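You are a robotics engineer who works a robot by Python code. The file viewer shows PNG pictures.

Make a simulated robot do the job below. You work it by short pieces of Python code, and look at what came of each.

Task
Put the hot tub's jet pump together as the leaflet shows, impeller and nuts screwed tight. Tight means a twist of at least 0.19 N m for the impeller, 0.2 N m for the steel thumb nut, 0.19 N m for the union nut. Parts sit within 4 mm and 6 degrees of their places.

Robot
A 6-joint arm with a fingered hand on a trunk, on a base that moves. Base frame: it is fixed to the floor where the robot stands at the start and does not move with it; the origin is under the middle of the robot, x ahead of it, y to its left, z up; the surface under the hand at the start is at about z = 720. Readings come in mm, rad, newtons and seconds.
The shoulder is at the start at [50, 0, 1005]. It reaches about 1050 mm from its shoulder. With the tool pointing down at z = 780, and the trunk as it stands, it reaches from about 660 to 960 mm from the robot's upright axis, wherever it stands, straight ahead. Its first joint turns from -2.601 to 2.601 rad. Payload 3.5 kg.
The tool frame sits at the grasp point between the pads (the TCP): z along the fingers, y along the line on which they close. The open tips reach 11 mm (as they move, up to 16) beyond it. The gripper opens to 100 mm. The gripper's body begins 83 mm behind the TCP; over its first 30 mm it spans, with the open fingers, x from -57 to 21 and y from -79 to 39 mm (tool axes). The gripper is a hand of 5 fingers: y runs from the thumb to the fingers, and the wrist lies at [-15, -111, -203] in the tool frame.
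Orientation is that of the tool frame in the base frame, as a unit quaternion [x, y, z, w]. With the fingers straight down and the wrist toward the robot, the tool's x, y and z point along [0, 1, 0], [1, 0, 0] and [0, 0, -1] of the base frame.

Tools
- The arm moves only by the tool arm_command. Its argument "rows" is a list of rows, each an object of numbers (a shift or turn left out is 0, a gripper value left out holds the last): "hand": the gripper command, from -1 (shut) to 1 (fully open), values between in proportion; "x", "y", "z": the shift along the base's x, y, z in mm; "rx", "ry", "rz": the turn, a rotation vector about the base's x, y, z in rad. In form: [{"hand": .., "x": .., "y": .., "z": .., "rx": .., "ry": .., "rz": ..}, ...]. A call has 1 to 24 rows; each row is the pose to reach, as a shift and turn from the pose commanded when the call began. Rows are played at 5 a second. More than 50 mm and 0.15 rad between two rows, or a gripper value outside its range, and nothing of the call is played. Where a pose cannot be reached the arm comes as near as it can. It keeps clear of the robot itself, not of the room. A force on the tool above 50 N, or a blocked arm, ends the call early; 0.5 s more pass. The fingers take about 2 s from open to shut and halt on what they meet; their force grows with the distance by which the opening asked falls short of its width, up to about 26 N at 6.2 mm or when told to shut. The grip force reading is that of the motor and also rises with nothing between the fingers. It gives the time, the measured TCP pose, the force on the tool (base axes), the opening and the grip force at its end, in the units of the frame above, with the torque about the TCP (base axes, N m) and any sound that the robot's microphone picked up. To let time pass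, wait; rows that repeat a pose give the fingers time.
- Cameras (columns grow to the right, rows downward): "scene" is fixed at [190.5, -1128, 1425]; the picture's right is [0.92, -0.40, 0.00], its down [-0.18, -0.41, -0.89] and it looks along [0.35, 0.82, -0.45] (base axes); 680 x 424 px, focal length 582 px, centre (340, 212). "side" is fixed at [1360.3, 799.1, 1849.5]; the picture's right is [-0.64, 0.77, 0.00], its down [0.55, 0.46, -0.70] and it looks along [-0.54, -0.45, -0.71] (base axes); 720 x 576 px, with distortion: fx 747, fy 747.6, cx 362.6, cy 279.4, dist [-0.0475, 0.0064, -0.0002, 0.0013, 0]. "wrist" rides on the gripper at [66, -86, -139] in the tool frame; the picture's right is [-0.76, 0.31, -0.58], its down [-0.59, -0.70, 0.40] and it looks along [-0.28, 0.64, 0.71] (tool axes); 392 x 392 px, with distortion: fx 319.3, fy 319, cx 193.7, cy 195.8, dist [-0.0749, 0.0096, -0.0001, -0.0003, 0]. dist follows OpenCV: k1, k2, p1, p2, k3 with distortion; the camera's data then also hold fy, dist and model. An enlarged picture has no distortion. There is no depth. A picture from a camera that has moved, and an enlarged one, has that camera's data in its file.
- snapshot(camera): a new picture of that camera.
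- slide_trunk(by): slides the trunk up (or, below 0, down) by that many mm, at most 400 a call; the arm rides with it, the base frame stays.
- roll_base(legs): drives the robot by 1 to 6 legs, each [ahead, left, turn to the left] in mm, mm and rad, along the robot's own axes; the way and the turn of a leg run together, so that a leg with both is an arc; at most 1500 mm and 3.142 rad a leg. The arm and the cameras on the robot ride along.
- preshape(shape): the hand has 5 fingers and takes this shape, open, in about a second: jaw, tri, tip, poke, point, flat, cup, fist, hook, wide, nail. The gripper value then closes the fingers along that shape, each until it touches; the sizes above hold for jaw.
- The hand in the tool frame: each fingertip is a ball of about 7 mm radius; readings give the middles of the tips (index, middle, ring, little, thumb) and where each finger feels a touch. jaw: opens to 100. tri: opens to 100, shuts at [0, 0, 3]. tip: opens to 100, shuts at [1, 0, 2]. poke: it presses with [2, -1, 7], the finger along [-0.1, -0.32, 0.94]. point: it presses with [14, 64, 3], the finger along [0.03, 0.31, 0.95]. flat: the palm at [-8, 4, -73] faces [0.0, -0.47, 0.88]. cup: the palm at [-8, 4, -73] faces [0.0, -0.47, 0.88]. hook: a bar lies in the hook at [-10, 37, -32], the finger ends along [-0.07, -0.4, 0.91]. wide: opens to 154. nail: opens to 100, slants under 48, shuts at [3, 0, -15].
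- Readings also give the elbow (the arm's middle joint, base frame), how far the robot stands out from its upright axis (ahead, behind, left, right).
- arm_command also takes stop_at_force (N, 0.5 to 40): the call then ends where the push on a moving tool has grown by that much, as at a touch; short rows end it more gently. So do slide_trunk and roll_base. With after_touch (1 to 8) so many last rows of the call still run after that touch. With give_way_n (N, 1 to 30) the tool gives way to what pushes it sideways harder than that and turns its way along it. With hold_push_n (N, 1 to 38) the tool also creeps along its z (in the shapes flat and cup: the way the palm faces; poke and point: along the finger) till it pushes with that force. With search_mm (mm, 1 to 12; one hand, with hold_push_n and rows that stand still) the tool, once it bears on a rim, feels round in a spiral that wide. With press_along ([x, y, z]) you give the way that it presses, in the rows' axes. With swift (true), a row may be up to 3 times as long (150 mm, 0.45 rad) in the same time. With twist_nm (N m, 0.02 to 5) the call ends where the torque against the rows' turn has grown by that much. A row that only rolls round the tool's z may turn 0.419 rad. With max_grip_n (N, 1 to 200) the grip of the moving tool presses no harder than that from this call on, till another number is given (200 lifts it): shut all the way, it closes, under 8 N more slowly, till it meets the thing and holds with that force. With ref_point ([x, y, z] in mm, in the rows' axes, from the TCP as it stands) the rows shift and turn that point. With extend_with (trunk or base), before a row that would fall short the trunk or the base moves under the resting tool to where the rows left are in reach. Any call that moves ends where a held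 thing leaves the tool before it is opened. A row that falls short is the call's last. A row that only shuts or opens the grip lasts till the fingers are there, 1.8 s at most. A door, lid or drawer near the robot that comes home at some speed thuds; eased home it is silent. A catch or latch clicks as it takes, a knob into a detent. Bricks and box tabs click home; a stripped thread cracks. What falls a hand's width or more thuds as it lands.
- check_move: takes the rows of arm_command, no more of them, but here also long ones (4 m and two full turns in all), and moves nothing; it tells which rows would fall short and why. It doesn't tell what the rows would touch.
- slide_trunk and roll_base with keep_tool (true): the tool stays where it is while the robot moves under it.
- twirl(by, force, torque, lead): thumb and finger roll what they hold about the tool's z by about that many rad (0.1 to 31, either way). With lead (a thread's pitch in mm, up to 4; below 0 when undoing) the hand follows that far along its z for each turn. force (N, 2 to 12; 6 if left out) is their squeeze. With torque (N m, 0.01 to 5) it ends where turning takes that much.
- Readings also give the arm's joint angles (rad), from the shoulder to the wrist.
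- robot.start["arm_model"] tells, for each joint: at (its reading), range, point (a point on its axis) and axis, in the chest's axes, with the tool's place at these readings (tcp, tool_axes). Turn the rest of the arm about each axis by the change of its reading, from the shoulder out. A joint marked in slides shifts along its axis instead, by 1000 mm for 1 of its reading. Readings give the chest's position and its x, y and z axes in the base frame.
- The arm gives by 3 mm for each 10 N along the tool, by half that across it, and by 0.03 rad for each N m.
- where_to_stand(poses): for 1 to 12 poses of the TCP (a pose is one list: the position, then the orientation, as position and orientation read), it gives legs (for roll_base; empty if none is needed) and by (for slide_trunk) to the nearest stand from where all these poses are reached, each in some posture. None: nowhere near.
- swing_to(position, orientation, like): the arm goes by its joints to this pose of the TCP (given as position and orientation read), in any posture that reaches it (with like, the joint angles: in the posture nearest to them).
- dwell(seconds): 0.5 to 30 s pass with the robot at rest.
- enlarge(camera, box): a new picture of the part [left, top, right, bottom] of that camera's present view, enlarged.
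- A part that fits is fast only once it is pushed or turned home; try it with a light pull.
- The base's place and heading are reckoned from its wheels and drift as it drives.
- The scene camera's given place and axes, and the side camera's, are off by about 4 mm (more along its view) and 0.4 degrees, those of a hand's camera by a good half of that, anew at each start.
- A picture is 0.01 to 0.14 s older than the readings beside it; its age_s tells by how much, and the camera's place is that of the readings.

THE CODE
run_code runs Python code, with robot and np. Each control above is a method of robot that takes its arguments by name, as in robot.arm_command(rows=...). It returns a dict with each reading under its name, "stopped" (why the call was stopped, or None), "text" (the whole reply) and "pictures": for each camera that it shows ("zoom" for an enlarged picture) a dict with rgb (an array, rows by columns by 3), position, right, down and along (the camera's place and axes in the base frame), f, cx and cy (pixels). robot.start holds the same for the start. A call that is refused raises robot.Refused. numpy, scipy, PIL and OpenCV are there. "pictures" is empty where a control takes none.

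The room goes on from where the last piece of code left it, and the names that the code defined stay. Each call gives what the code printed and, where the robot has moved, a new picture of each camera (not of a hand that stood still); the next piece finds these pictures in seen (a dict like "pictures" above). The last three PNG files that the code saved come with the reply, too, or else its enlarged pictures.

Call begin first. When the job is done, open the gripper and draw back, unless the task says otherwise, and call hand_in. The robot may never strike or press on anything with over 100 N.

Request:
begin()

```text
The code runs in /workdir/runs/start0.
time: 0.0
position: [714.3, -207.2, 1114.9]
orientation: [0.707, 0.707, 0.001, -0.001]
ft_force: [0.3, 0.0, -0.6]
moment: [0.01, -0.01, 0.01]
gripper_width: 99.8
grip_force: 0.0
shape: jaw
fingertips: [[6.1, 55.2, -0.1], [-11.3, 57.6, 4.1], [-27.9, 56.4, 0.7], [-42.6, 53.3, -21.5], [-0.3, -58.4, 2.8]]
joint angles: [0.384, 2.056, 0.0, 0.194, 0.229, -1.45, -0.34]
elbow: [520.8, -186.3, 1272.3]
trunk travel left (down, up): [-500.0, 210.0]
robot x, y, heading: [1.6, -1.9, 0.001]
stands out: [785.0, 310.0, 310.0, 310.0]
chest position: [1.1, -0.3, 1005.1]
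chest axes: [[1.0, 0.0, -0.0008], [0.0, 1.0, -0.0001], [0.0008, 0.0001, 1.0]]
at 0 s; pictures: scene, wrist, side
```

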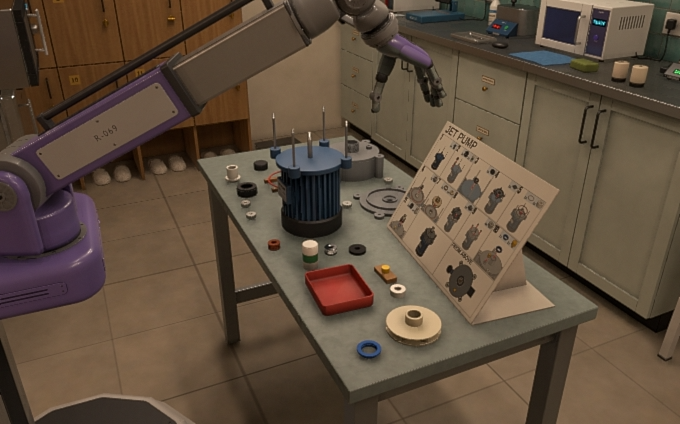

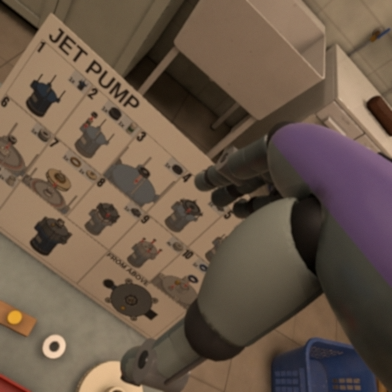

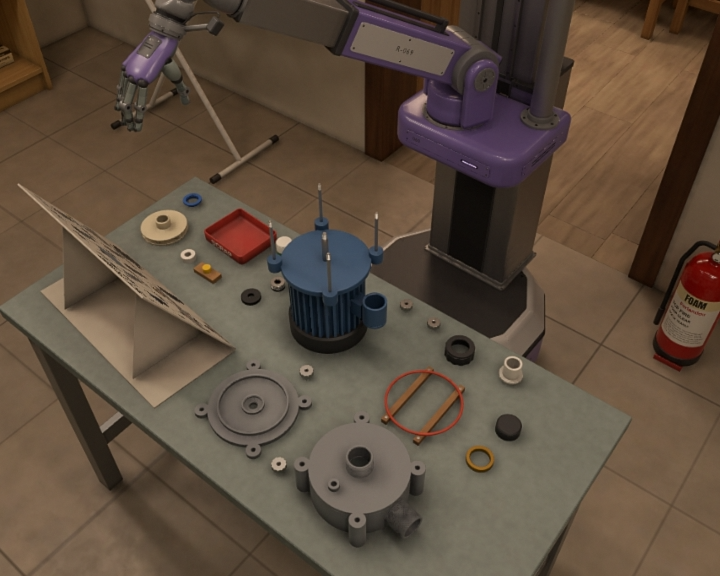

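```python
import time
print(robot.start.keys())
print(robot.start['arm_model'])
from PIL import Image
r=robot.enlarge(camera='scene', box=[380,110,570,330])
print(r['text'])
Image.fromarray(r['pictures']['zoom']['rgb']).save('a.png')
r=robot.enlarge(camera='wrist', box=[0,10,240,250])
Image.fromarray(r['pictures']['zoom']['rgb']).save('b.png')
r=robot.enlarge(camera='wrist', box=[0,130,240,370])
Image.fromarray(r['pictures']['zoom']['rgb']).save('c.png')
print({k:(v if k!='rgb' else v.shape) for k,v in r['pictures']['zoom'].items()})
```

```text
dict_keys(['stopped', 'text', 'time', 'position', 'orientation', 'ft_force', 'moment', 'gripper_width', 'grip_force', 'shape', 'fingertips', 'joint angles', 'elbow', 'trunk travel left (down, up)', 'robot x, y, heading', 'stands out', 'chest position', 'chest axes', 'pictures', 'arm_model'])
{'at': [0.38397, 2.05635, 0.0, 0.19286, 0.22899, -1.44967, -0.34016], 'range': [[-2.56563, 2.56563], [0.66323, 2.40855], [0.0, 0.0], [0.0, 0.33161], [-2.86234, 2.86234], [-2.00713, 2.00713], [-3.00197, 3.00197]], 'point': [[49.3, -0.1, -129.6], [49.2, -0.1, 0.4], [344.3, -119.4, 168.6], [518.8, -190.0, 268.1], [518.8, -190.0, 268.1], [600.8, -223.2, 314.8], [640.0, -223.2, 262.9]], 'axis': [[0.0008, 0.0001, -1.0], [-0.3746, -0.9272, -0.0004], [0.0, 0.0, 0.0], [0.8197, -0.3314, 0.4673], [0.8197, -0.3314, 0.4673], [-0.2665, -0.9426, -0.2011], [0.6024, 0.0, -0.7982]], 'slides': [False, False, False, True, False, False, False], 'tcp': [712.2, -208.1, 111.9], 'tool_axes': [[0.0002, 1.0, 0.0002], [1.0, -0.0002, 0.0007], [0.0007, 0.0002, -1.0]]}
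1.93 times; it has an f, cx and cy of its own
{'position': array([ 627.7, -141.9, 1254.7]), 'right': array([ 0.3067, -0.7573,  0.5766]), 'down': array([-0.7025, -0.5888, -0.3996]), 'along': array([ 0.6422, -0.2825, -0.7127]), 'f': 497.8, 'cx': 317.8, 'cy': 105.9, 'age_s': 0.016, 'rgb': (392, 392, 3)}
at 0 s; pictures: a.png, b.png, c.png
```

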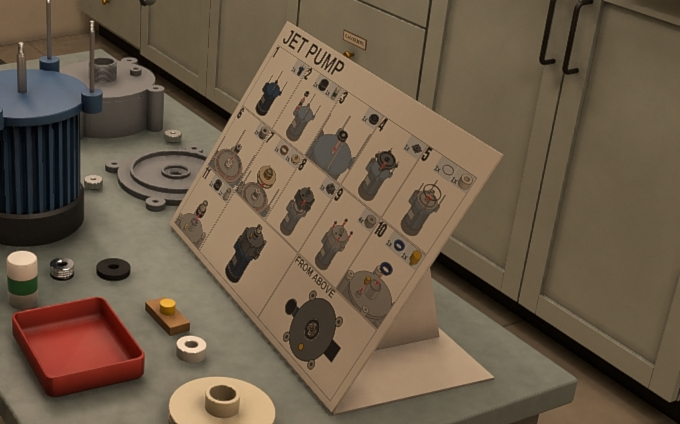

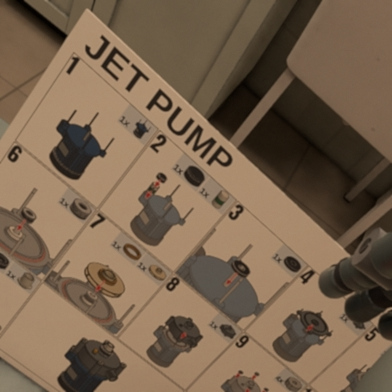

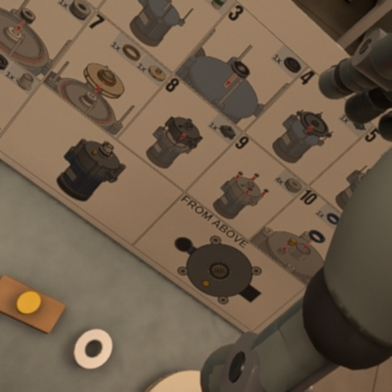

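```python
import cv2
from scipy.spatial.transform import Rotation as Rot
def zoom(cam, box):
    r=robot.enlarge(camera=cam, box=[float(b) for b in box]); return r['pictures']['zoom']
def save(img,name):
    Image.fromarray(img if isinstance(img,np.ndarray) else img['rgb']).save(name)
ims=[]
for c in [(45,92),(95,130),(135,175),(188,210),(20,152),(52,188),(103,212),(148,245),(185,280),(52,238),(130,298),(225,240)]:
    z=zoom('wrist',[c[0]-40 if c[0]>40 else 0,c[1]-40,c[0]+40 if c[0]>40 else 80,c[1]+40]); 
    ims.append(z['rgb'])
def rot(im,a):
    M=cv2.getRotationMatrix2D((196,196),a,1); return cv2.warpAffine(im,M,(392,392),flags=cv2.INTER_CUBIC)
ims=[rot(i,35) for i in ims]
save(np.vstack([np.hstack(ims[0:3]),np.hstack(ims[3:6])]),'a.png')
save(np.vstack([np.hstack(ims[6:9]),np.hstack(ims[9:12])]),'b.png')
```

```text
at 0 s; pictures: a.png, b.png
```

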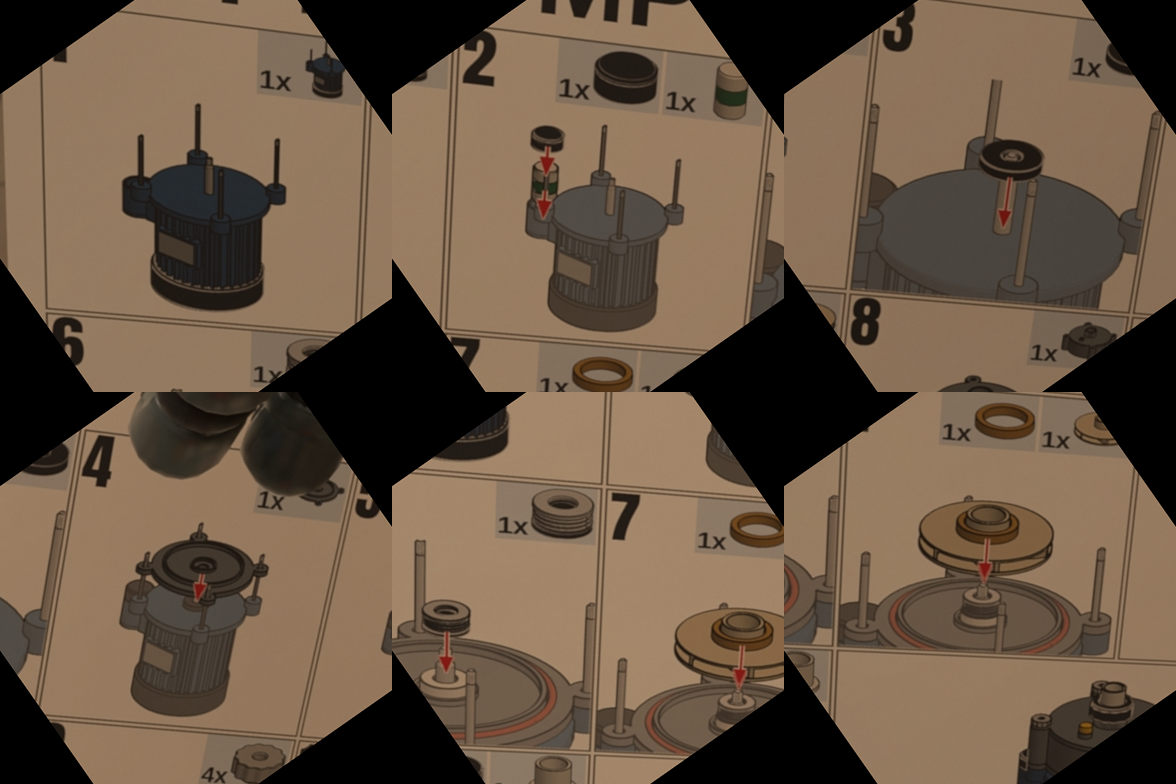

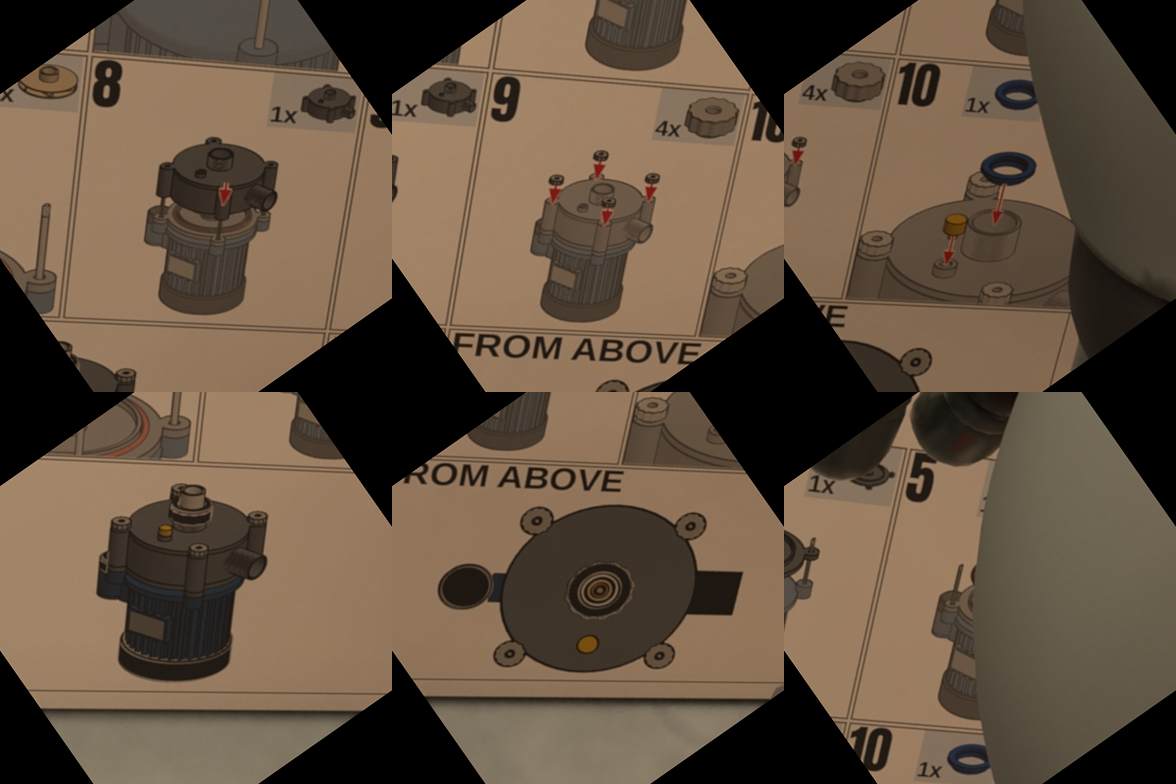

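```python
a=zoom('scene',[490,165,560,235])['rgb']; b=zoom('scene',[380,185,450,255])['rgb']; c=zoom('scene',[460,215,530,285])['rgb']
save(np.vstack([np.hstack([a[:,100:580],b[:,100:580],c[:,100:580]])]),'a.png')
save(zoom('side',[120,170,400,394]),'b.png')
save(zoom('side',[250,290,560,550]),'c.png')
```

```text
at 0 s; pictures: a.png, b.png, c.png
```

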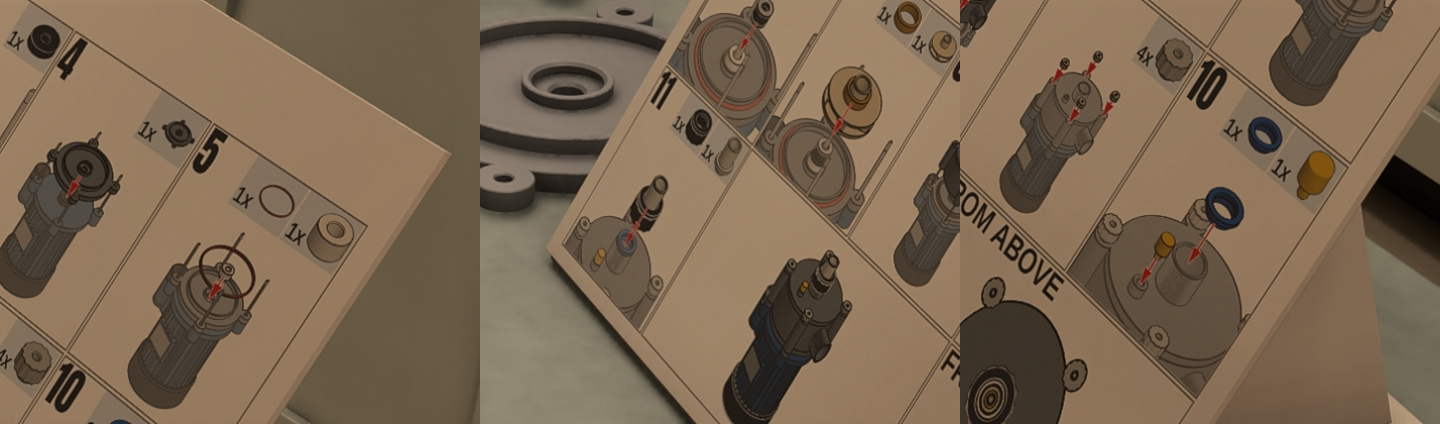

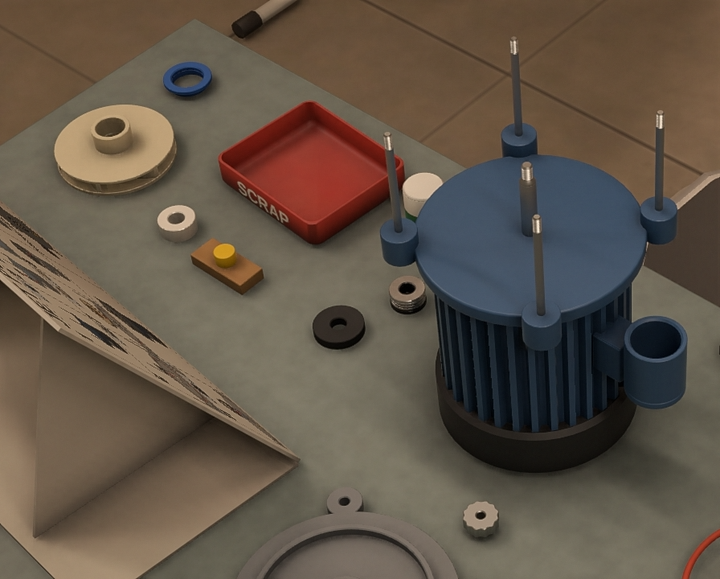

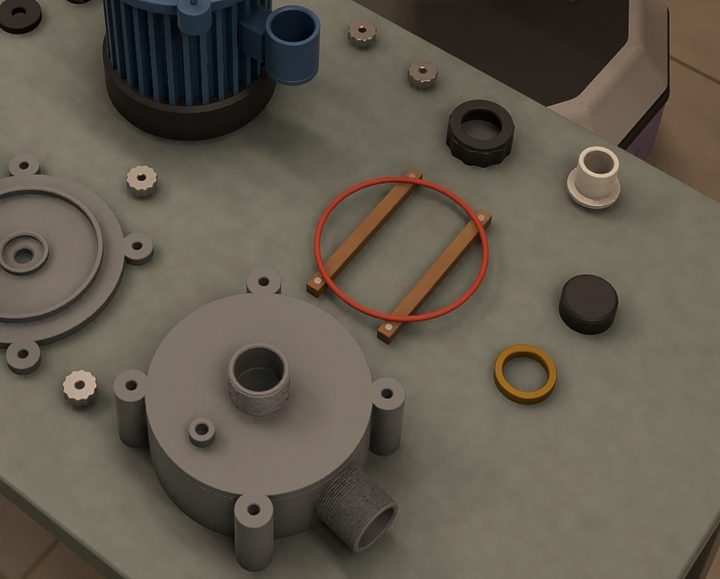

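```python
np.set_printoptions(precision=2, suppress=True, linewidth=160)
P0=robot.start['pictures']
for k in P0: print(k,{a:b for a,b in P0[k].items() if a!='rgb'})
def camR(p):
    R=np.array([p['right'],p['down'],p['along']],float)
    U,S,Vt=np.linalg.svd(R); return U@Vt
def Kof(p): return np.array([[p['f'],0,p['cx']],[0,p.get('fy',p['f']),p['cy']],[0,0,1.]])
def Dof(p): return np.array(p.get('dist',[0,0,0,0,0]),float)
def ray(p,uv):
    n=cv2.undistortPoints(np.array([[uv]],float),Kof(p),Dof(p))[0,0]
    d=camR(p).T@np.array([n[0],n[1],1]); return np.array(p['position'],float), d/np.linalg.norm(d)
def proj(p,X):
    X=np.atleast_2d(np.array(X,float)); Xc=(X-np.array(p['position']))@camR(p).T
    return cv2.projectPoints(Xc,np.zeros(3),np.zeros(3),Kof(p),Dof(p))[0][:,0,:]
def onz(p,uv,z):
    o,d=ray(p,uv); return o+d*(z-o[2])/d[2]
def tri(obs):
    A=np.zeros((3,3)); b=np.zeros(3); rs=[ray(p,uv) for p,uv in obs]
    for o,d in rs:
        M=np.eye(3)-np.outer(d,d); A+=M; b+=M@o
    X=np.linalg.solve(A,b)
    return X,[round(float(np.linalg.norm(np.cross(X-o,d))),2) for o,d in rs]
sc,sd=P0['scene'],P0['side']
pts={'shaft':((310,132),(325,234)),'stud_a':((274,114),(376,213)),'stud_b':((293,129),(320,184)),'stud_c':((346,121),(271,221)),'stud_d':((323,107),(329,254)),
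'blue':((369,348),(192,199)),'imp':((414,315),(163,220)),'cer':((398,288),(188,253)),'plug':((385,267),(207,267)),'sling':((357,248),(251,295)),'seal':((331,247),(278,283)),'capac':((310,244),(284,242)),
'tail':((232,167),(513,362)),'unut':((247,186),(460,346)),'cap':((261,162),(509,424)),'n1':((251,213),(407,304)),'n2':((245,202),(434,322)),'n3':((346,202),(307,370)),'n4':((388,178),(279,463))}
for k,(a,b) in pts.items(): print(k,*tri([(sc,a),(sd,b)]))
for k,uv,z in [('plate',(253,403),728),('vol',(360,456),790),('oring',(424,403),730),('wear',(480,458),725)]: print(k,onz(sd,uv,z))
save(zoom('scene',[210,140,330,230]),'a.png')
save(zoom('scene',[255,215,425,321]),'b.png')
save(zoom('scene',[335,270,455,370]),'c.png')
```

```text
scene {'position': array([  190.5, -1128. ,  1425. ]), 'right': array([ 0.92, -0.4 ,  0.  ]), 'down': array([-0.18, -0.41, -0.89]), 'along': array([ 0.35,  0.82, -0.45]), 'f': 582.5, 'cx': 340.0, 'cy': 212.0, 'age_s': 0.048}
wrist {'position': array([ 627.7, -141.9, 1254.7]), 'right': array([ 0.31, -0.76,  0.58]), 'down': array([-0.7 , -0.59, -0.4 ]), 'along': array([ 0.64, -0.28, -0.71]), 'f': 319.3, 'cx': 193.7, 'cy': 195.8, 'fy': 319.0, 'dist': array([-0.07,  0.01, -0.  , -0.  ,  0.  ]), 'model': 'radial', 'age_s': 0.016}
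side {'position': array([1360.3,  799.1, 1849.5]), 'right': array([-0.64,  0.77,  0.  ]), 'down': array([ 0.55,  0.46, -0.7 ]), 'along': array([-0.54, -0.45, -0.71]), 'f': 747.0, 'cx': 362.6, 'cy': 279.4, 'fy': 747.6, 'dist': array([-0.05,  0.01, -0.  ,  0.  ,  0.  ]), 'model': 'radial', 'age_s': 0.056}
shaft [649.17 118.68 969.12] [1.82, 1.82]
stud_a [ 580.58  178.45 1005.01] [1.71, 1.71]
stud_b [ 584.01   50.14 1006.68] [1.69, 1.69]
stud_c [ 714.24   53.99 1007.07] [1.78, 1.78]
stud_d [ 710.03  184.36 1004.98] [1.24, 1.24]
blue [ 565.3  -389.06  732.39] [1.24, 1.24]
imp [ 672.45 -360.37  754.01] [1.94, 1.94]
cer [ 698.99 -248.67  738.42] [2.36, 2.36]
plug [ 706.08 -176.67  746.34] [1.88, 1.88]
sling [694.98 -56.6  732.3 ] [1.69, 1.69]
seal [637.65 -34.67 736.71] [2.01, 2.01]
capac [571.23 -76.   781.76] [1.4, 1.4]
tail [528.53 463.57 768.74] [2.14, 2.14]
unut [543.78 358.54 747.87] [2.12, 2.12]
cap [633.29 524.03 745.56] [2.38, 2.38]
n1 [513.41 209.21 737.62] [1.68, 1.68]
n2 [516.89 279.81 737.25] [1.13, 1.13]
n3 [766.71 168.14 738.7 ] [1.23, 1.23]
n4 [943.9  265.76 739.98] [2.57, 2.57]
plate [878.4  138.33 728.  ]
vol [866.91 382.72 790.  ]
oring [680.35 377.83 730.  ]
wear [708.   518.21 725.  ]
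at 0 s; pictures: a.png, b.png, c.png
```

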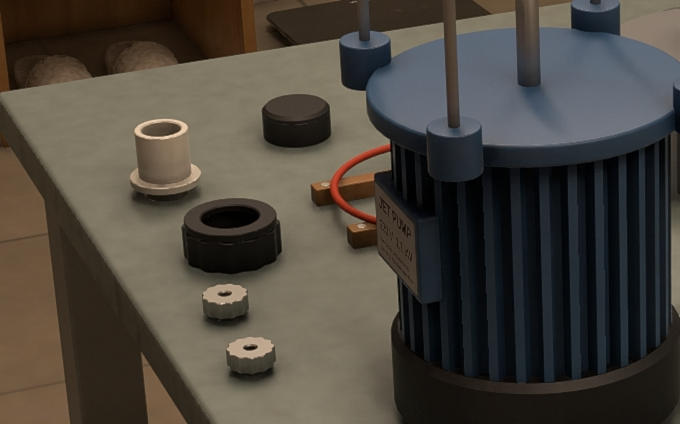

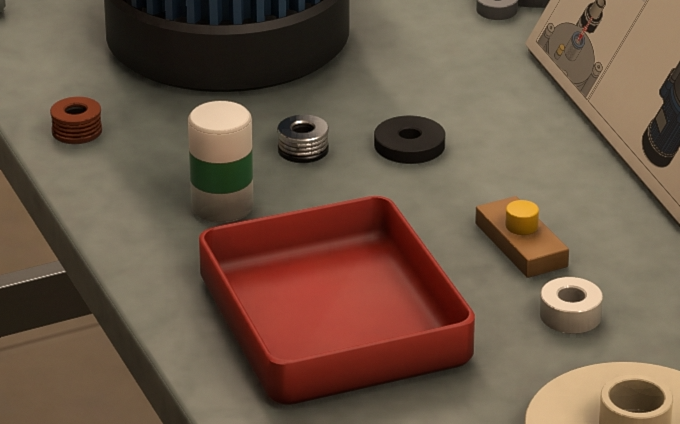

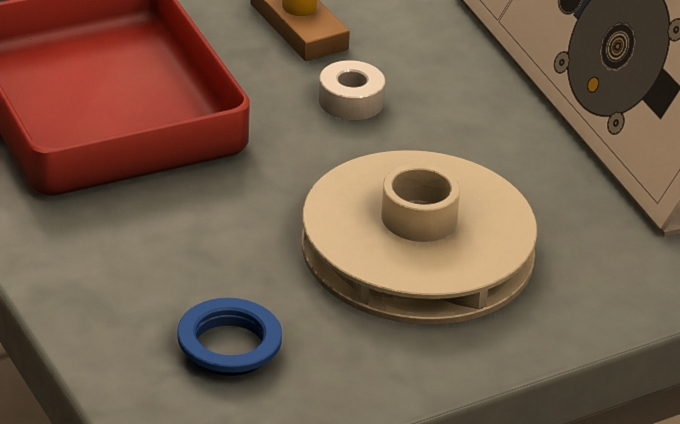

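```python
print('leaf TR',*tri([(sc,(559,190)),(sd,(19,185))]))
print('leaf BL',*tri([(sc,(387,228)),(sd,(234,349))]))
print('leaf BR',onz(sc,(473,323),725),'BL',onz(sc,(387,228),725),'back',onz(sc,(553,305),725),onz(sd,(157,405),725),onz(sd,(42,290),725))
print('table',onz(sc,(350,392),725),onz(sc,(596,308),725),onz(sc,(197,159),725),onz(sd,(630,420),725),onz(sd,(196,178),725),onz(sd,(0,305),725))
print('rust',onz(sc,(274,242),737))
print('tray',[onz(sc,uv,745) for uv in [(305,273),(353,264),(374,294),(323,306)]])
R0=np.array([[0,1,0],[1,0,0],[0,0,-1.]]).T
def Rz(a): return Rot.from_euler('z',a,degrees=True).as_matrix()
def Rx(a): return Rot.from_euler('x',a,degrees=True).as_matrix()
def Ry(a): return Rot.from_euler('y',a,degrees=True).as_matrix()
def RT(yaw): return Rz(yaw)@R0
S={'last':robot.start}
def upd(r):
    if 'position' in r: S['last']=r
    return r
def pos(): return np.array(S['last']['position'],float)
def ori(): return Rot.from_quat(S['last']['orientation']).as_matrix()
print(repr(robot.start['position']),repr(robot.start['orientation']),repr(P0['wrist']['right'].tolist()),P0['wrist']['dist'].tolist())
for shp in ['tri','tip','nail','wide','jaw']:
    r=upd(robot.preshape(shape=shp)); print(shp,r['gripper_width'],r['fingertips'])
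print(r['text'])
```

```text
leaf TR [ 928.23 -407.38  986.32] [2.92, 2.92]
leaf BL [812.57  15.96 724.36] [1.43, 1.43]
leaf BR [ 787.1  -395.66  725.  ] BL [813.14  14.04 725.  ] back [ 970.02 -410.77  725.  ] [993.29   5.2  725.  ] [ 962.61 -412.04  725.  ]
table [ 493.25 -468.77  725.  ] [1042.26 -453.03  725.  ] [464.53 678.06 725.  ] [471.29 683.29 725.  ] [ 498.65 -450.91  725.  ] [1044.26 -442.62  725.  ]
rust [523.61  38.72 737.  ]
tray [array([ 540.14, -129.3 ,  745.  ]), array([ 649.68, -137.02,  745.  ]), array([ 641.25, -258.  ,  745.  ]), array([ 531.27, -254.96,  745.  ])]
[714.3, -207.2, 1114.9] [0.707, 0.707, 0.001, -0.001] [0.3067, -0.7573, 0.5766] [-0.0749, 0.0096, -0.0001, -0.0003, 0.0]
tri 100.1 [[9.0, 54.5, -0.3], [-9.6, 56.3, 4.0], [-23.9, -15.3, -33.8], [-35.2, -12.7, -41.8], [-0.3, -58.4, 2.8]]
tip 100.1 [[1.3, 54.9, -1.2], [-8.7, -11.2, -28.6], [-23.8, -17.2, -39.2], [-33.1, -16.3, -48.0], [-0.3, -58.4, 2.8]]
nail 100.1 [[1.3, 54.9, -1.2], [-8.8, -11.5, -32.1], [-24.1, -16.5, -40.9], [-33.0, -15.0, -49.0], [-0.3, -58.4, 2.8]]
wide 152.6 [[5.6, 80.5, -17.9], [-10.9, 80.5, -13.7], [-29.4, 75.8, -13.2], [-47.9, 67.5, -32.3], [2.0, -85.4, -12.5]]
jaw 99.4 [[5.8, 56.6, -0.2], [-10.8, 58.0, 2.7], [-28.3, 61.5, -1.0], [-44.2, 57.5, -24.1], [-0.3, -59.2, 2.9]]
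time: 4.5
position: [714.2, -206.7, 1115.0]
orientation: [0.707, 0.707, 0.0, -0.001]
ft_force: [0.0, 0.4, 0.4]
moment: [0.01, 0.02, -0.01]
gripper_width: 99.4
grip_force: 0.1
shape: jaw
fingertips: [[5.8, 56.6, -0.2], [-10.8, 58.0, 2.7], [-28.3, 61.5, -1.0], [-44.2, 57.5, -24.1], [-0.3, -59.2, 2.9]]
joint angles: [0.382, 2.056, 0.0, 0.194, 0.229, -1.45, -0.339]
elbow: [518.1, -189.8, 1271.5]
trunk travel left (down, up): [-500.0, 210.0]
robot x, y, heading: [1.6, -1.9, 0.001]
stands out: [786.0, 310.0, 310.0, 310.0]
chest position: [1.1, -0.3, 1005.1]
chest axes: [[1.0, 0.0, -0.0008], [0.0, 1.0, -0.0001], [0.0008, 0.0001, 1.0]]
at 4 s; pictures: scene, wrist, side
```

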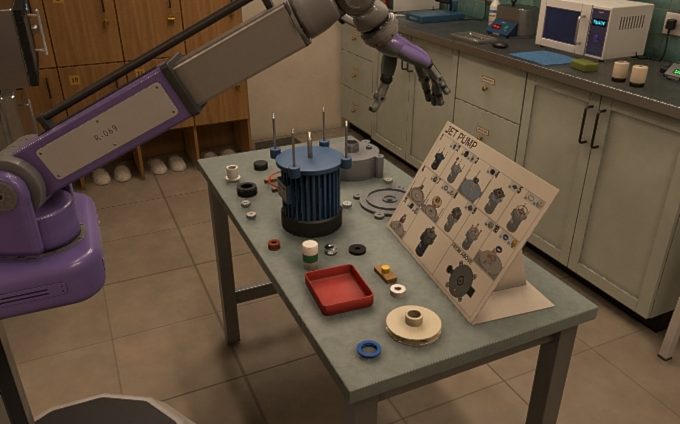

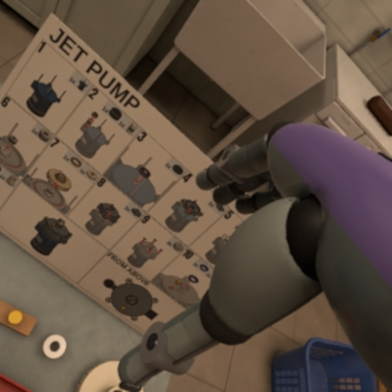

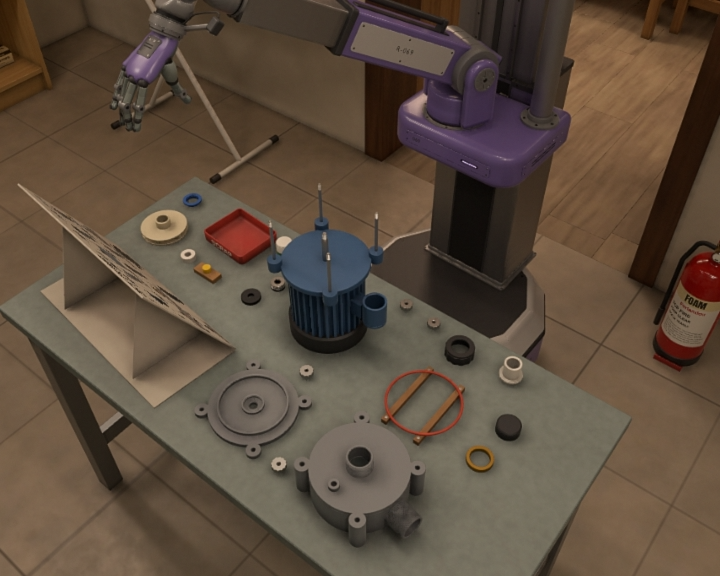

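```python
from scipy.optimize import least_squares
WR=np.array([-15,-111,-203.]); CAMT=np.array([66,-86,-139.])
MC=np.array([647.,117.])
def obstacles():
    P=[]
    for a in range(0,360,15):
        for z in range(730,921,30): P.append([MC[0]+82*np.cos(np.radians(a)),MC[1]+82*np.sin(np.radians(a)),z])
    for sx,sy in [(581,178),(584,50),(714,54),(710,184)]:
        for z in range(900,1010,12): P.append([sx,sy,z])
    for z in range(900,975,12): P.append([MC[0],MC[1],z])
    for a in range(0,360,45):
        for z in (860,890,920): P.append([643+20*np.cos(np.radians(a)),232+20*np.sin(np.radians(a)),z])
    BL=np.array([813,15,724.]);BR=np.array([787,-396,724.]);TR=np.array([928,-407,990.])
    for u in np.linspace(0,1,22):
        for v in np.linspace(0,1,16): P.append(BL+u*(BR-BL)+v*(TR-BR))
    return np.array(P,float)
OBS=obstacles()
def segd(P,a,b):
    t=np.clip((P-a)@(b-a)/((b-a)@(b-a)),0,1); return np.linalg.norm(P-(a+t[:,None]*(b-a)),axis=1).min()
def shoulder():
    L=S['last']; return np.array(L['chest position'])+np.array(L['chest axes']).T@np.array([49.2,-0.1,0.4])
def clear(p,R,sh=None):
    sh=shoulder() if sh is None else sh
    W=p+R@WR
    return min(segd(OBS,sh,W)-55, segd(OBS,W,p+R@np.array([-15,-40,-115.]))-42, segd(OBS,p+R@CAMT,p+R@(CAMT+[0,-20,-25]))-22)
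def reach(p,R,sh=None):
    sh=shoulder() if sh is None else sh
    d=p+R@WR-sh; n=np.linalg.norm(d); ax=R@np.array([0,0.6024,0.7982])
    return dict(ext=round(n),elev=round(np.degrees(np.arcsin(d[2]/n))),j6=round(np.degrees(np.arccos(ax@d/n))))
def mkrows(dp,dr,n,hand=None):
    rows=[]
    for i in range(1,n+1):
        f=i/n; r=dict(x=float(dp[0]*f),y=float(dp[1]*f),z=float(dp[2]*f),rx=float(dr[0]*f),ry=float(dr[1]*f),rz=float(dr[2]*f))
        if hand is not None: r['hand']=float(hand)
        rows.append(r)
    return rows
def yaw_of(R=None):
    R=ori() if R is None else R
    return np.degrees(np.arctan2(R[1,1],R[0,1]))
def st(r=None,tag=''):
    r=S['last'] if r is None else r
    R=Rot.from_quat(r['orientation']).as_matrix()
    print(tag,'p',np.array(r['position']),'yaw %.1f'%yaw_of(R),'tilt',np.degrees(R[:2,2]).round(1),'F',r['ft_force'],'M',r['moment'],'w',r['gripper_width'],'g',r['grip_force'],'STOP:'+str(r['stopped']) if r['stopped'] else '')
def cmd(rows,**kw):
    r=upd(robot.arm_command(rows=rows,**kw)); return r
def rel(dp=(0,0,0),dr=(0,0,0),step=35,rstep=0.12,hand=None,hold=0,**kw):
    dp=np.array(dp,float);dr=np.array(dr,float)
    n=max(1,int(np.ceil(max(np.linalg.norm(dp)/step,np.linalg.norm(dr)/rstep)-1e-9)))
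    k=int(np.ceil(n/(24-hold))); m=int(np.ceil(n/k))
    for j in range(k):
        rows=mkrows(dp/k,dr/k,m,hand); 
        if j==k-1: rows+= [rows[-1]]*hold
        r=cmd(rows,**kw)
        if r['stopped']: break
    return r
def goto(p,R=None,step=35,rstep=0.12,chk=True,fix=1,**kw):
    p=np.array(p,float); R=ori() if R is None else (RT(R) if np.isscalar(R) else R)
    p0,Rc=pos(),ori(); dp=p-p0; dr=Rot.from_matrix(R@Rc.T).as_rotvec()
    if chk:
        c=min(clear(p0+dp*f,Rot.from_rotvec(dr*f).as_matrix()@Rc) for f in np.linspace(0,1,25))
        assert c>3,('clearance',c)
        if np.linalg.norm(dp)>30 or np.linalg.norm(dr)>0.1:
            for f in np.linspace(0.1,1,10):
                q=reach(p0+dp*f,Rot.from_rotvec(dr*f).as_matrix()@Rc)
                assert 481<q['ext']<810 and -51<q['elev']<47.5 and q['j6']<114,('reach',f,q)
    r=rel(dp,dr,step,rstep,**kw)
    for i in range(fix):
        if r['stopped']: break
        dp=p-pos(); dr=Rot.from_matrix(R@ori().T).as_rotvec()
        if np.linalg.norm(dp)>0.8 or np.linalg.norm(dr)>0.006:
            if np.linalg.norm(dp)>15 or np.linalg.norm(dr)>0.1: print('!! far off',dp,dr,r['text']); break
            r=rel(dp,dr,step,rstep,**kw)
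    if r['stopped']: print('!! stopped',r['stopped'])
    return r
def trunk(by,**kw):
    return upd(robot.slide_trunk(by=float(by),**kw))
def shape(s): return upd(robot.preshape(shape=s))
def snap(c): return robot.snapshot(camera=c)['pictures'][c]
def hires(cam,k=3):
    # tiles of enlarged pictures, joined into one undistorted picture
    base=snap(cam); H,W=base['rgb'].shape[:2]; tiles=[]
    for i in range(k):
        for j in range(k):
            tiles.append(zoom(cam,[W*j/k,H*i/k,W*(j+1)/k,H*(i+1)/k]))
    return base,tiles
shape('tip')
r=trunk(100); st(r)
print(reach(np.array([600,100,1120.]),RT(20)))
r=goto([600,0,1130],30); st(r); print(r['joint angles'],r['chest position'])
z=zoom('wrist',[0,130,131,261]); print({a:b for a,b in z.items() if a!='rgb'}); print({a:b for a,b in snap('wrist').items() if a!='rgb'})
```

```text
p [ 714.  -206.6 1213.8] yaw 0.0 tilt [-0.1  0.1] F [0.7, -0.4, 0.9] M [0.02, -0.03, 0.01] w 99.5 g 0.0 
{'ext': 503, 'elev': 25, 'j6': 79}
 p [ 598.9   -0.6 1128.8] yaw 29.6 tilt [ 0.1 -0.3] F [0.4, -0.5, 0.1] M [0.0, 0.0, 0.0] w 99.5 g 0.1 
[0.147, 2.026, 0.0, 0.037, 0.375, -1.496, -0.592] [0.1, 1.1, 1106.4]
{'position': array([ 492. ,   14.5, 1268.5]), 'right': array([ 0.64, -0.5 ,  0.58]), 'down': array([-0.32, -0.86, -0.39]), 'along': array([ 0.7 ,  0.06, -0.71]), 'f': 914.4, 'cx': 572.1, 'cy': 196.8, 'age_s': 0.023}
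{'position': array([ 492. ,   14.5, 1268.5]), 'right': array([ 0.64, -0.5 ,  0.58]), 'down': array([-0.32, -0.86, -0.39]), 'along': array([ 0.7 ,  0.06, -0.71]), 'f': 319.3, 'cx': 193.7, 'cy': 195.8, 'fy': 319.0, 'dist': array([-0.07,  0.01, -0.  , -0.  ,  0.  ]), 'model': 'radial', 'age_s': 0.023}
at 10 s; pictures: scene, wrist, side, 035_zoom.png
```

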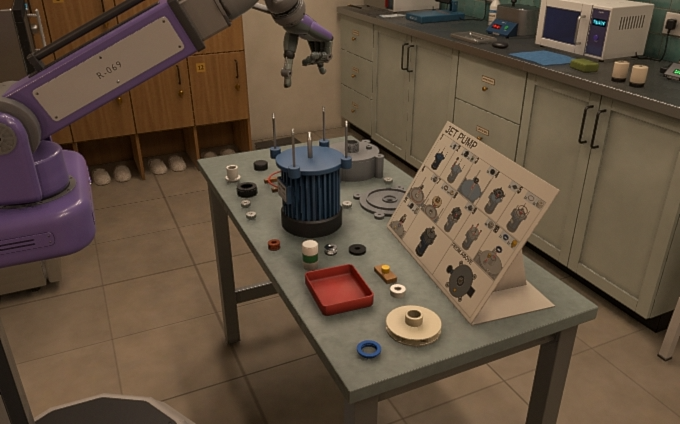

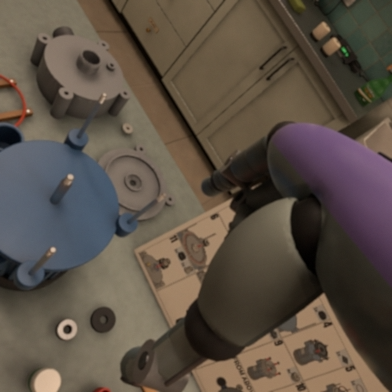

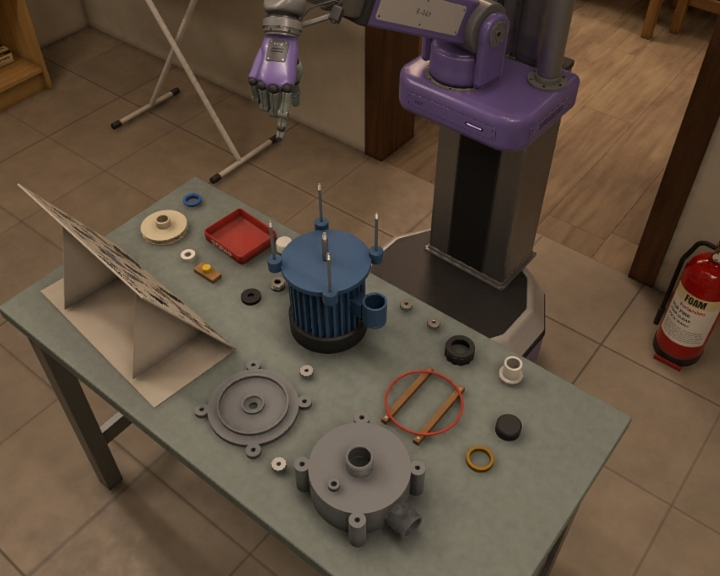

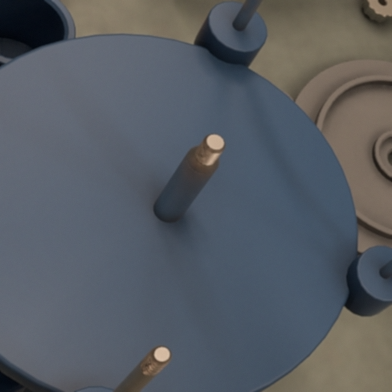

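```python
import pickle
def big(cam,k=3,box=None):
    base=snap(cam); H,W=base['rgb'].shape[:2]
    F=base['f']*k
    l,t,r_,b=box if box else (0,0,W,H)
    tiles=[]
    tw,th=W/k,H/k
    nx=int(np.ceil((r_-l)/tw-1e-6)); ny=int(np.ceil((b-t)/th-1e-6))
    for i in range(ny):
        for j in range(nx):
            x0=min(l+j*tw,W-tw); y0=min(t+i*th,H-th)
            tiles.append(zoom(cam,[x0,y0,x0+tw,y0+th]))
    # common pinhole
    ex=[]
    for z in tiles:
        h,w=z['rgb'].shape[:2]; s=F/z['f']
        ex.append([(-z['cx'])*s,(-z['cy'])*s,(w-z['cx'])*s,(h-z['cy'])*s])
    ex=np.array(ex); x0,y0=np.floor(ex[:,:2].min(0)); x1,y1=np.ceil(ex[:,2:].max(0))
    out=np.zeros((int(y1-y0),int(x1-x0),3),np.uint8)
    for z in tiles:
        s=F/z['f']
        # cx,cy count from the picture's corner; pixel i has its middle at i+0.5
        M=np.array([[s,0,(0.5-z['cx'])*s-x0-0.5],[0,s,(0.5-z['cy'])*s-y0-0.5]])
        w=cv2.warpAffine(z['rgb'],M,out.shape[1::-1],flags=cv2.INTER_CUBIC,borderMode=cv2.BORDER_REPLICATE)
        m=cv2.warpAffine(np.ones(z['rgb'].shape[:2],np.uint8),M,out.shape[1::-1],flags=cv2.INTER_NEAREST)
        out[m>0]=w[m>0]
    p={k_:tiles[0][k_] for k_ in ('position','right','down','along')}
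    p.update(rgb=out,f=F,cx=-x0-0.5,cy=-y0-0.5,cam=cam,tp=pos(),tR=ori())
    return p
t=time.time()
VS=big('scene',4,[170,100,510,418]); print(time.time()-t,VS['rgb'].shape)
VD=big('side',4,[120,150,660,570]); print(time.time()-t,VD['rgb'].shape)
VW=[big('wrist',3,[0,0,261,392])]; print(time.time()-t,VW[0]['rgb'].shape)
save(VW[0],'a.png'); save(VD['rgb'][::2,::2],'b.png')
```

```text
4.549822568893433 (1274, 1362, 3)
17.04879856109619 (1727, 2192, 3)
20.37959361076355 (1247, 830, 3)
at 10 s; pictures: a.png, b.png
```

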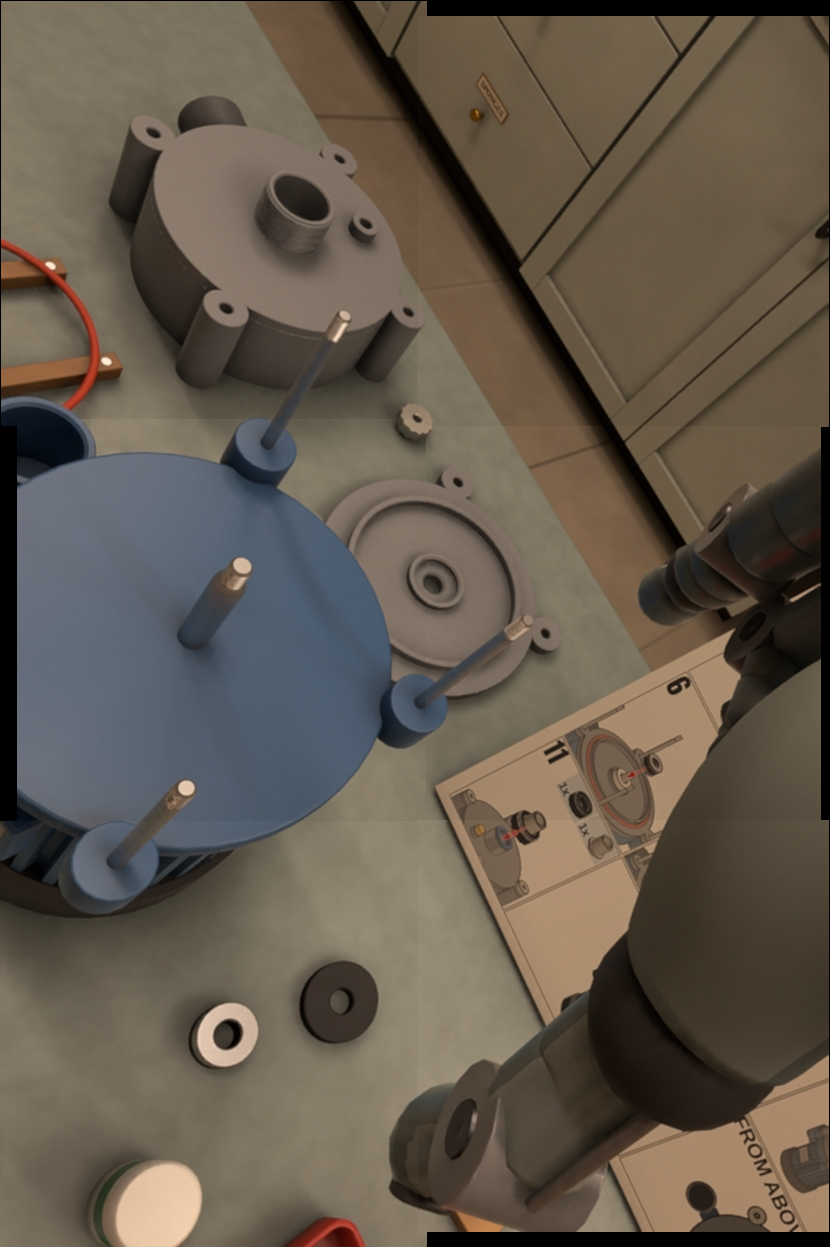

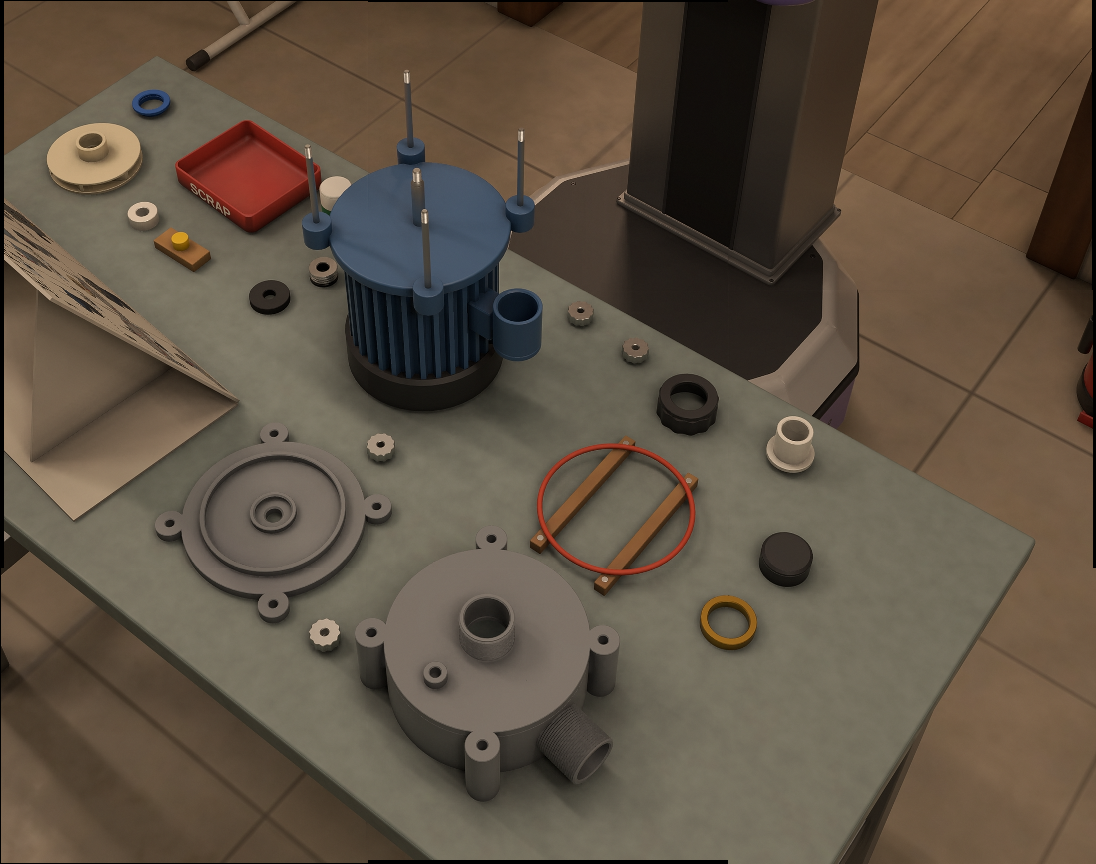

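```python
def RTt(yaw,tx=0,ty=0): return RT(yaw)@Rx(tx)@Ry(ty)
print((RTt(0,15)@np.array([-0.28,0.64,0.71])))
r=trunk(100); 
views=[([640,120,1100],RTt(0,12)),([650,260,1100],RTt(-45,8)),([690,330,1080],RTt(-80,0)),([680,250,1100],RTt(10,15)),([660,220,1100],RTt(60,10)),([640,340,1060],RTt(55,12)),([660,100,1100],RTt(75,5)),([660,-60,1090],RTt(70,5)),([640,-160,1040],RTt(30,10)),([640,-250,1020],RTt(0,12)),([640,-100,1060],RTt(-30,10))]
for p,R in views: print(p,reach(np.array(p,float),R),round(clear(np.array(p,float),R)))
```

```text
[ 0.43 -0.28 -0.85]
[640, 120, 1100] {'ext': 546, 'elev': 13, 'j6': 78} 182
[650, 260, 1100] {'ext': 624, 'elev': 10, 'j6': 92} 191
[690, 330, 1080] {'ext': 750, 'elev': 6, 'j6': 110} 223
[680, 250, 1100] {'ext': 632, 'elev': 11, 'j6': 79} 180
[660, 220, 1100] {'ext': 614, 'elev': 11, 'j6': 82} 176
[640, 340, 1060] {'ext': 633, 'elev': 7, 'j6': 75} 187
[660, 100, 1100] {'ext': 609, 'elev': 10, 'j6': 91} 174
[660, -60, 1090] {'ext': 618, 'elev': 9, 'j6': 95} 211
[640, -160, 1040] {'ext': 575, 'elev': 6, 'j6': 79} 239
[640, -250, 1020] {'ext': 587, 'elev': 4, 'j6': 71} 265
[640, -100, 1060] {'ext': 528, 'elev': 8, 'j6': 73} 191
at 12 s; pictures: scene, wrist, side
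```

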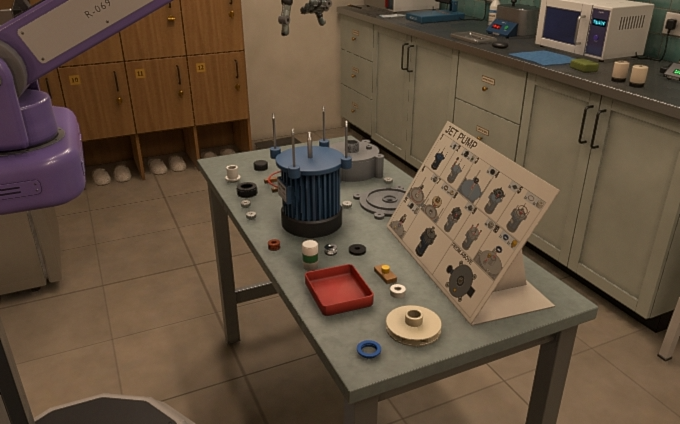

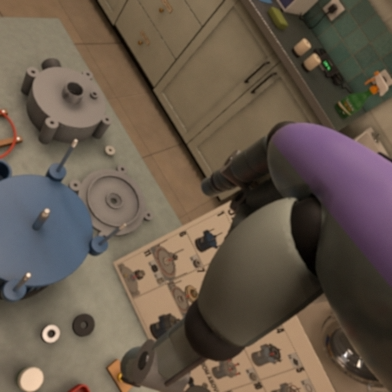

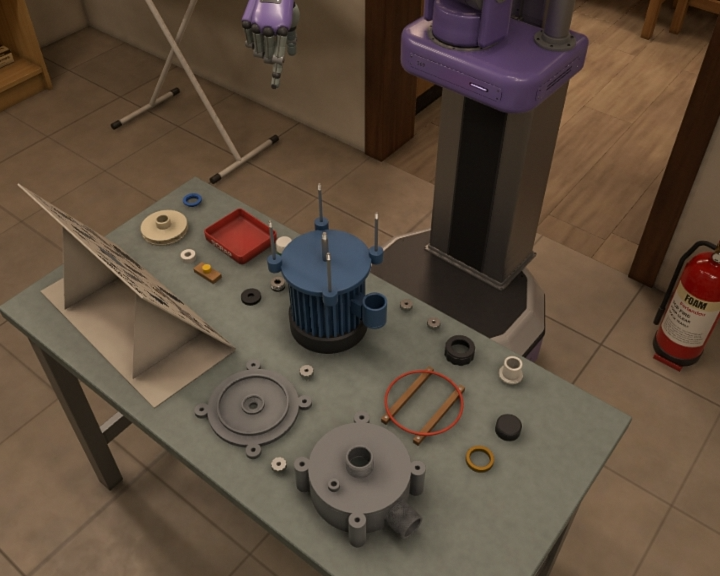

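```python
for p,R in views:
    r=goto(p,R,fix=0); 
    VW.append(big('wrist',3,[0,0,261,392])); print(np.array(r['position'])-p, np.degrees(Rot.from_matrix(ori()@R.T).as_rotvec()),r['chest position'],r['robot x, y, heading'],r['stopped'])
pickle.dump((VS,VD,VW),open('views.pkl','wb'))
th=[cv2.resize(v['rgb'],(250,375),interpolation=cv2.INTER_AREA) for v in VW]
save(np.vstack([np.hstack(th[:6]),np.hstack(th[6:12])]),'a.png')
```

```text
[1.3 4.4 0.7] [0.35 0.17 0.21] [2.0, 0.3, 1202.9] [1.6, -1.9, 0.001] None
[-2.4 -3.2  1.4] [-0.48 -0.17  0.03] [0.4, 3.5, 1202.7] [1.6, -1.9, 0.001] None
[-1.2 -1.2 -1.7] [ 0.37 -0.31 -0.13] [0.6, 3.6, 1202.7] [1.6, -1.9, 0.001] None
[4.4 1.  0. ] [-0.22  0.08  0.18] [0.6, 3.1, 1202.7] [1.6, -1.9, 0.001] None
[-2.7  0.9  2. ] [-0.11 -0.03  0.09] [0.4, 1.6, 1202.7] [1.6, -1.9, 0.001] None
[ 0.7 -1.6 -0.5] [-0.05 -0.03 -0.  ] [0.3, 1.9, 1202.7] [1.6, -1.9, 0.001] None
[-2.7 29.2 -6. ] [-0.32  0.08 -2.51] [0.4, 1.3, 1202.6] [1.6, -1.9, 0.001] None
[ -2.7 187.7   3.9] [-0.41  0.23  2.49] [0.4, 1.3, 1202.7] [1.6, -1.9, 0.001] None
[-0.2 -2.4  0.5] [0.25 0.32 0.09] [1.3, -0.3, 1201.9] [1.6, -1.9, 0.001] None
[ 1.6  2.1 -0.7] [-0.24  0.1   0.03] [1.2, -0.4, 1201.9] [1.6, -1.9, 0.001] None
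[-1.5  1.8  1.2] [-0.04  0.18 -0.11] [1.2, -0.0, 1201.9] [1.6, -1.9, 0.001] None
at 32 s; pictures: scene, wrist, side, a.png
```

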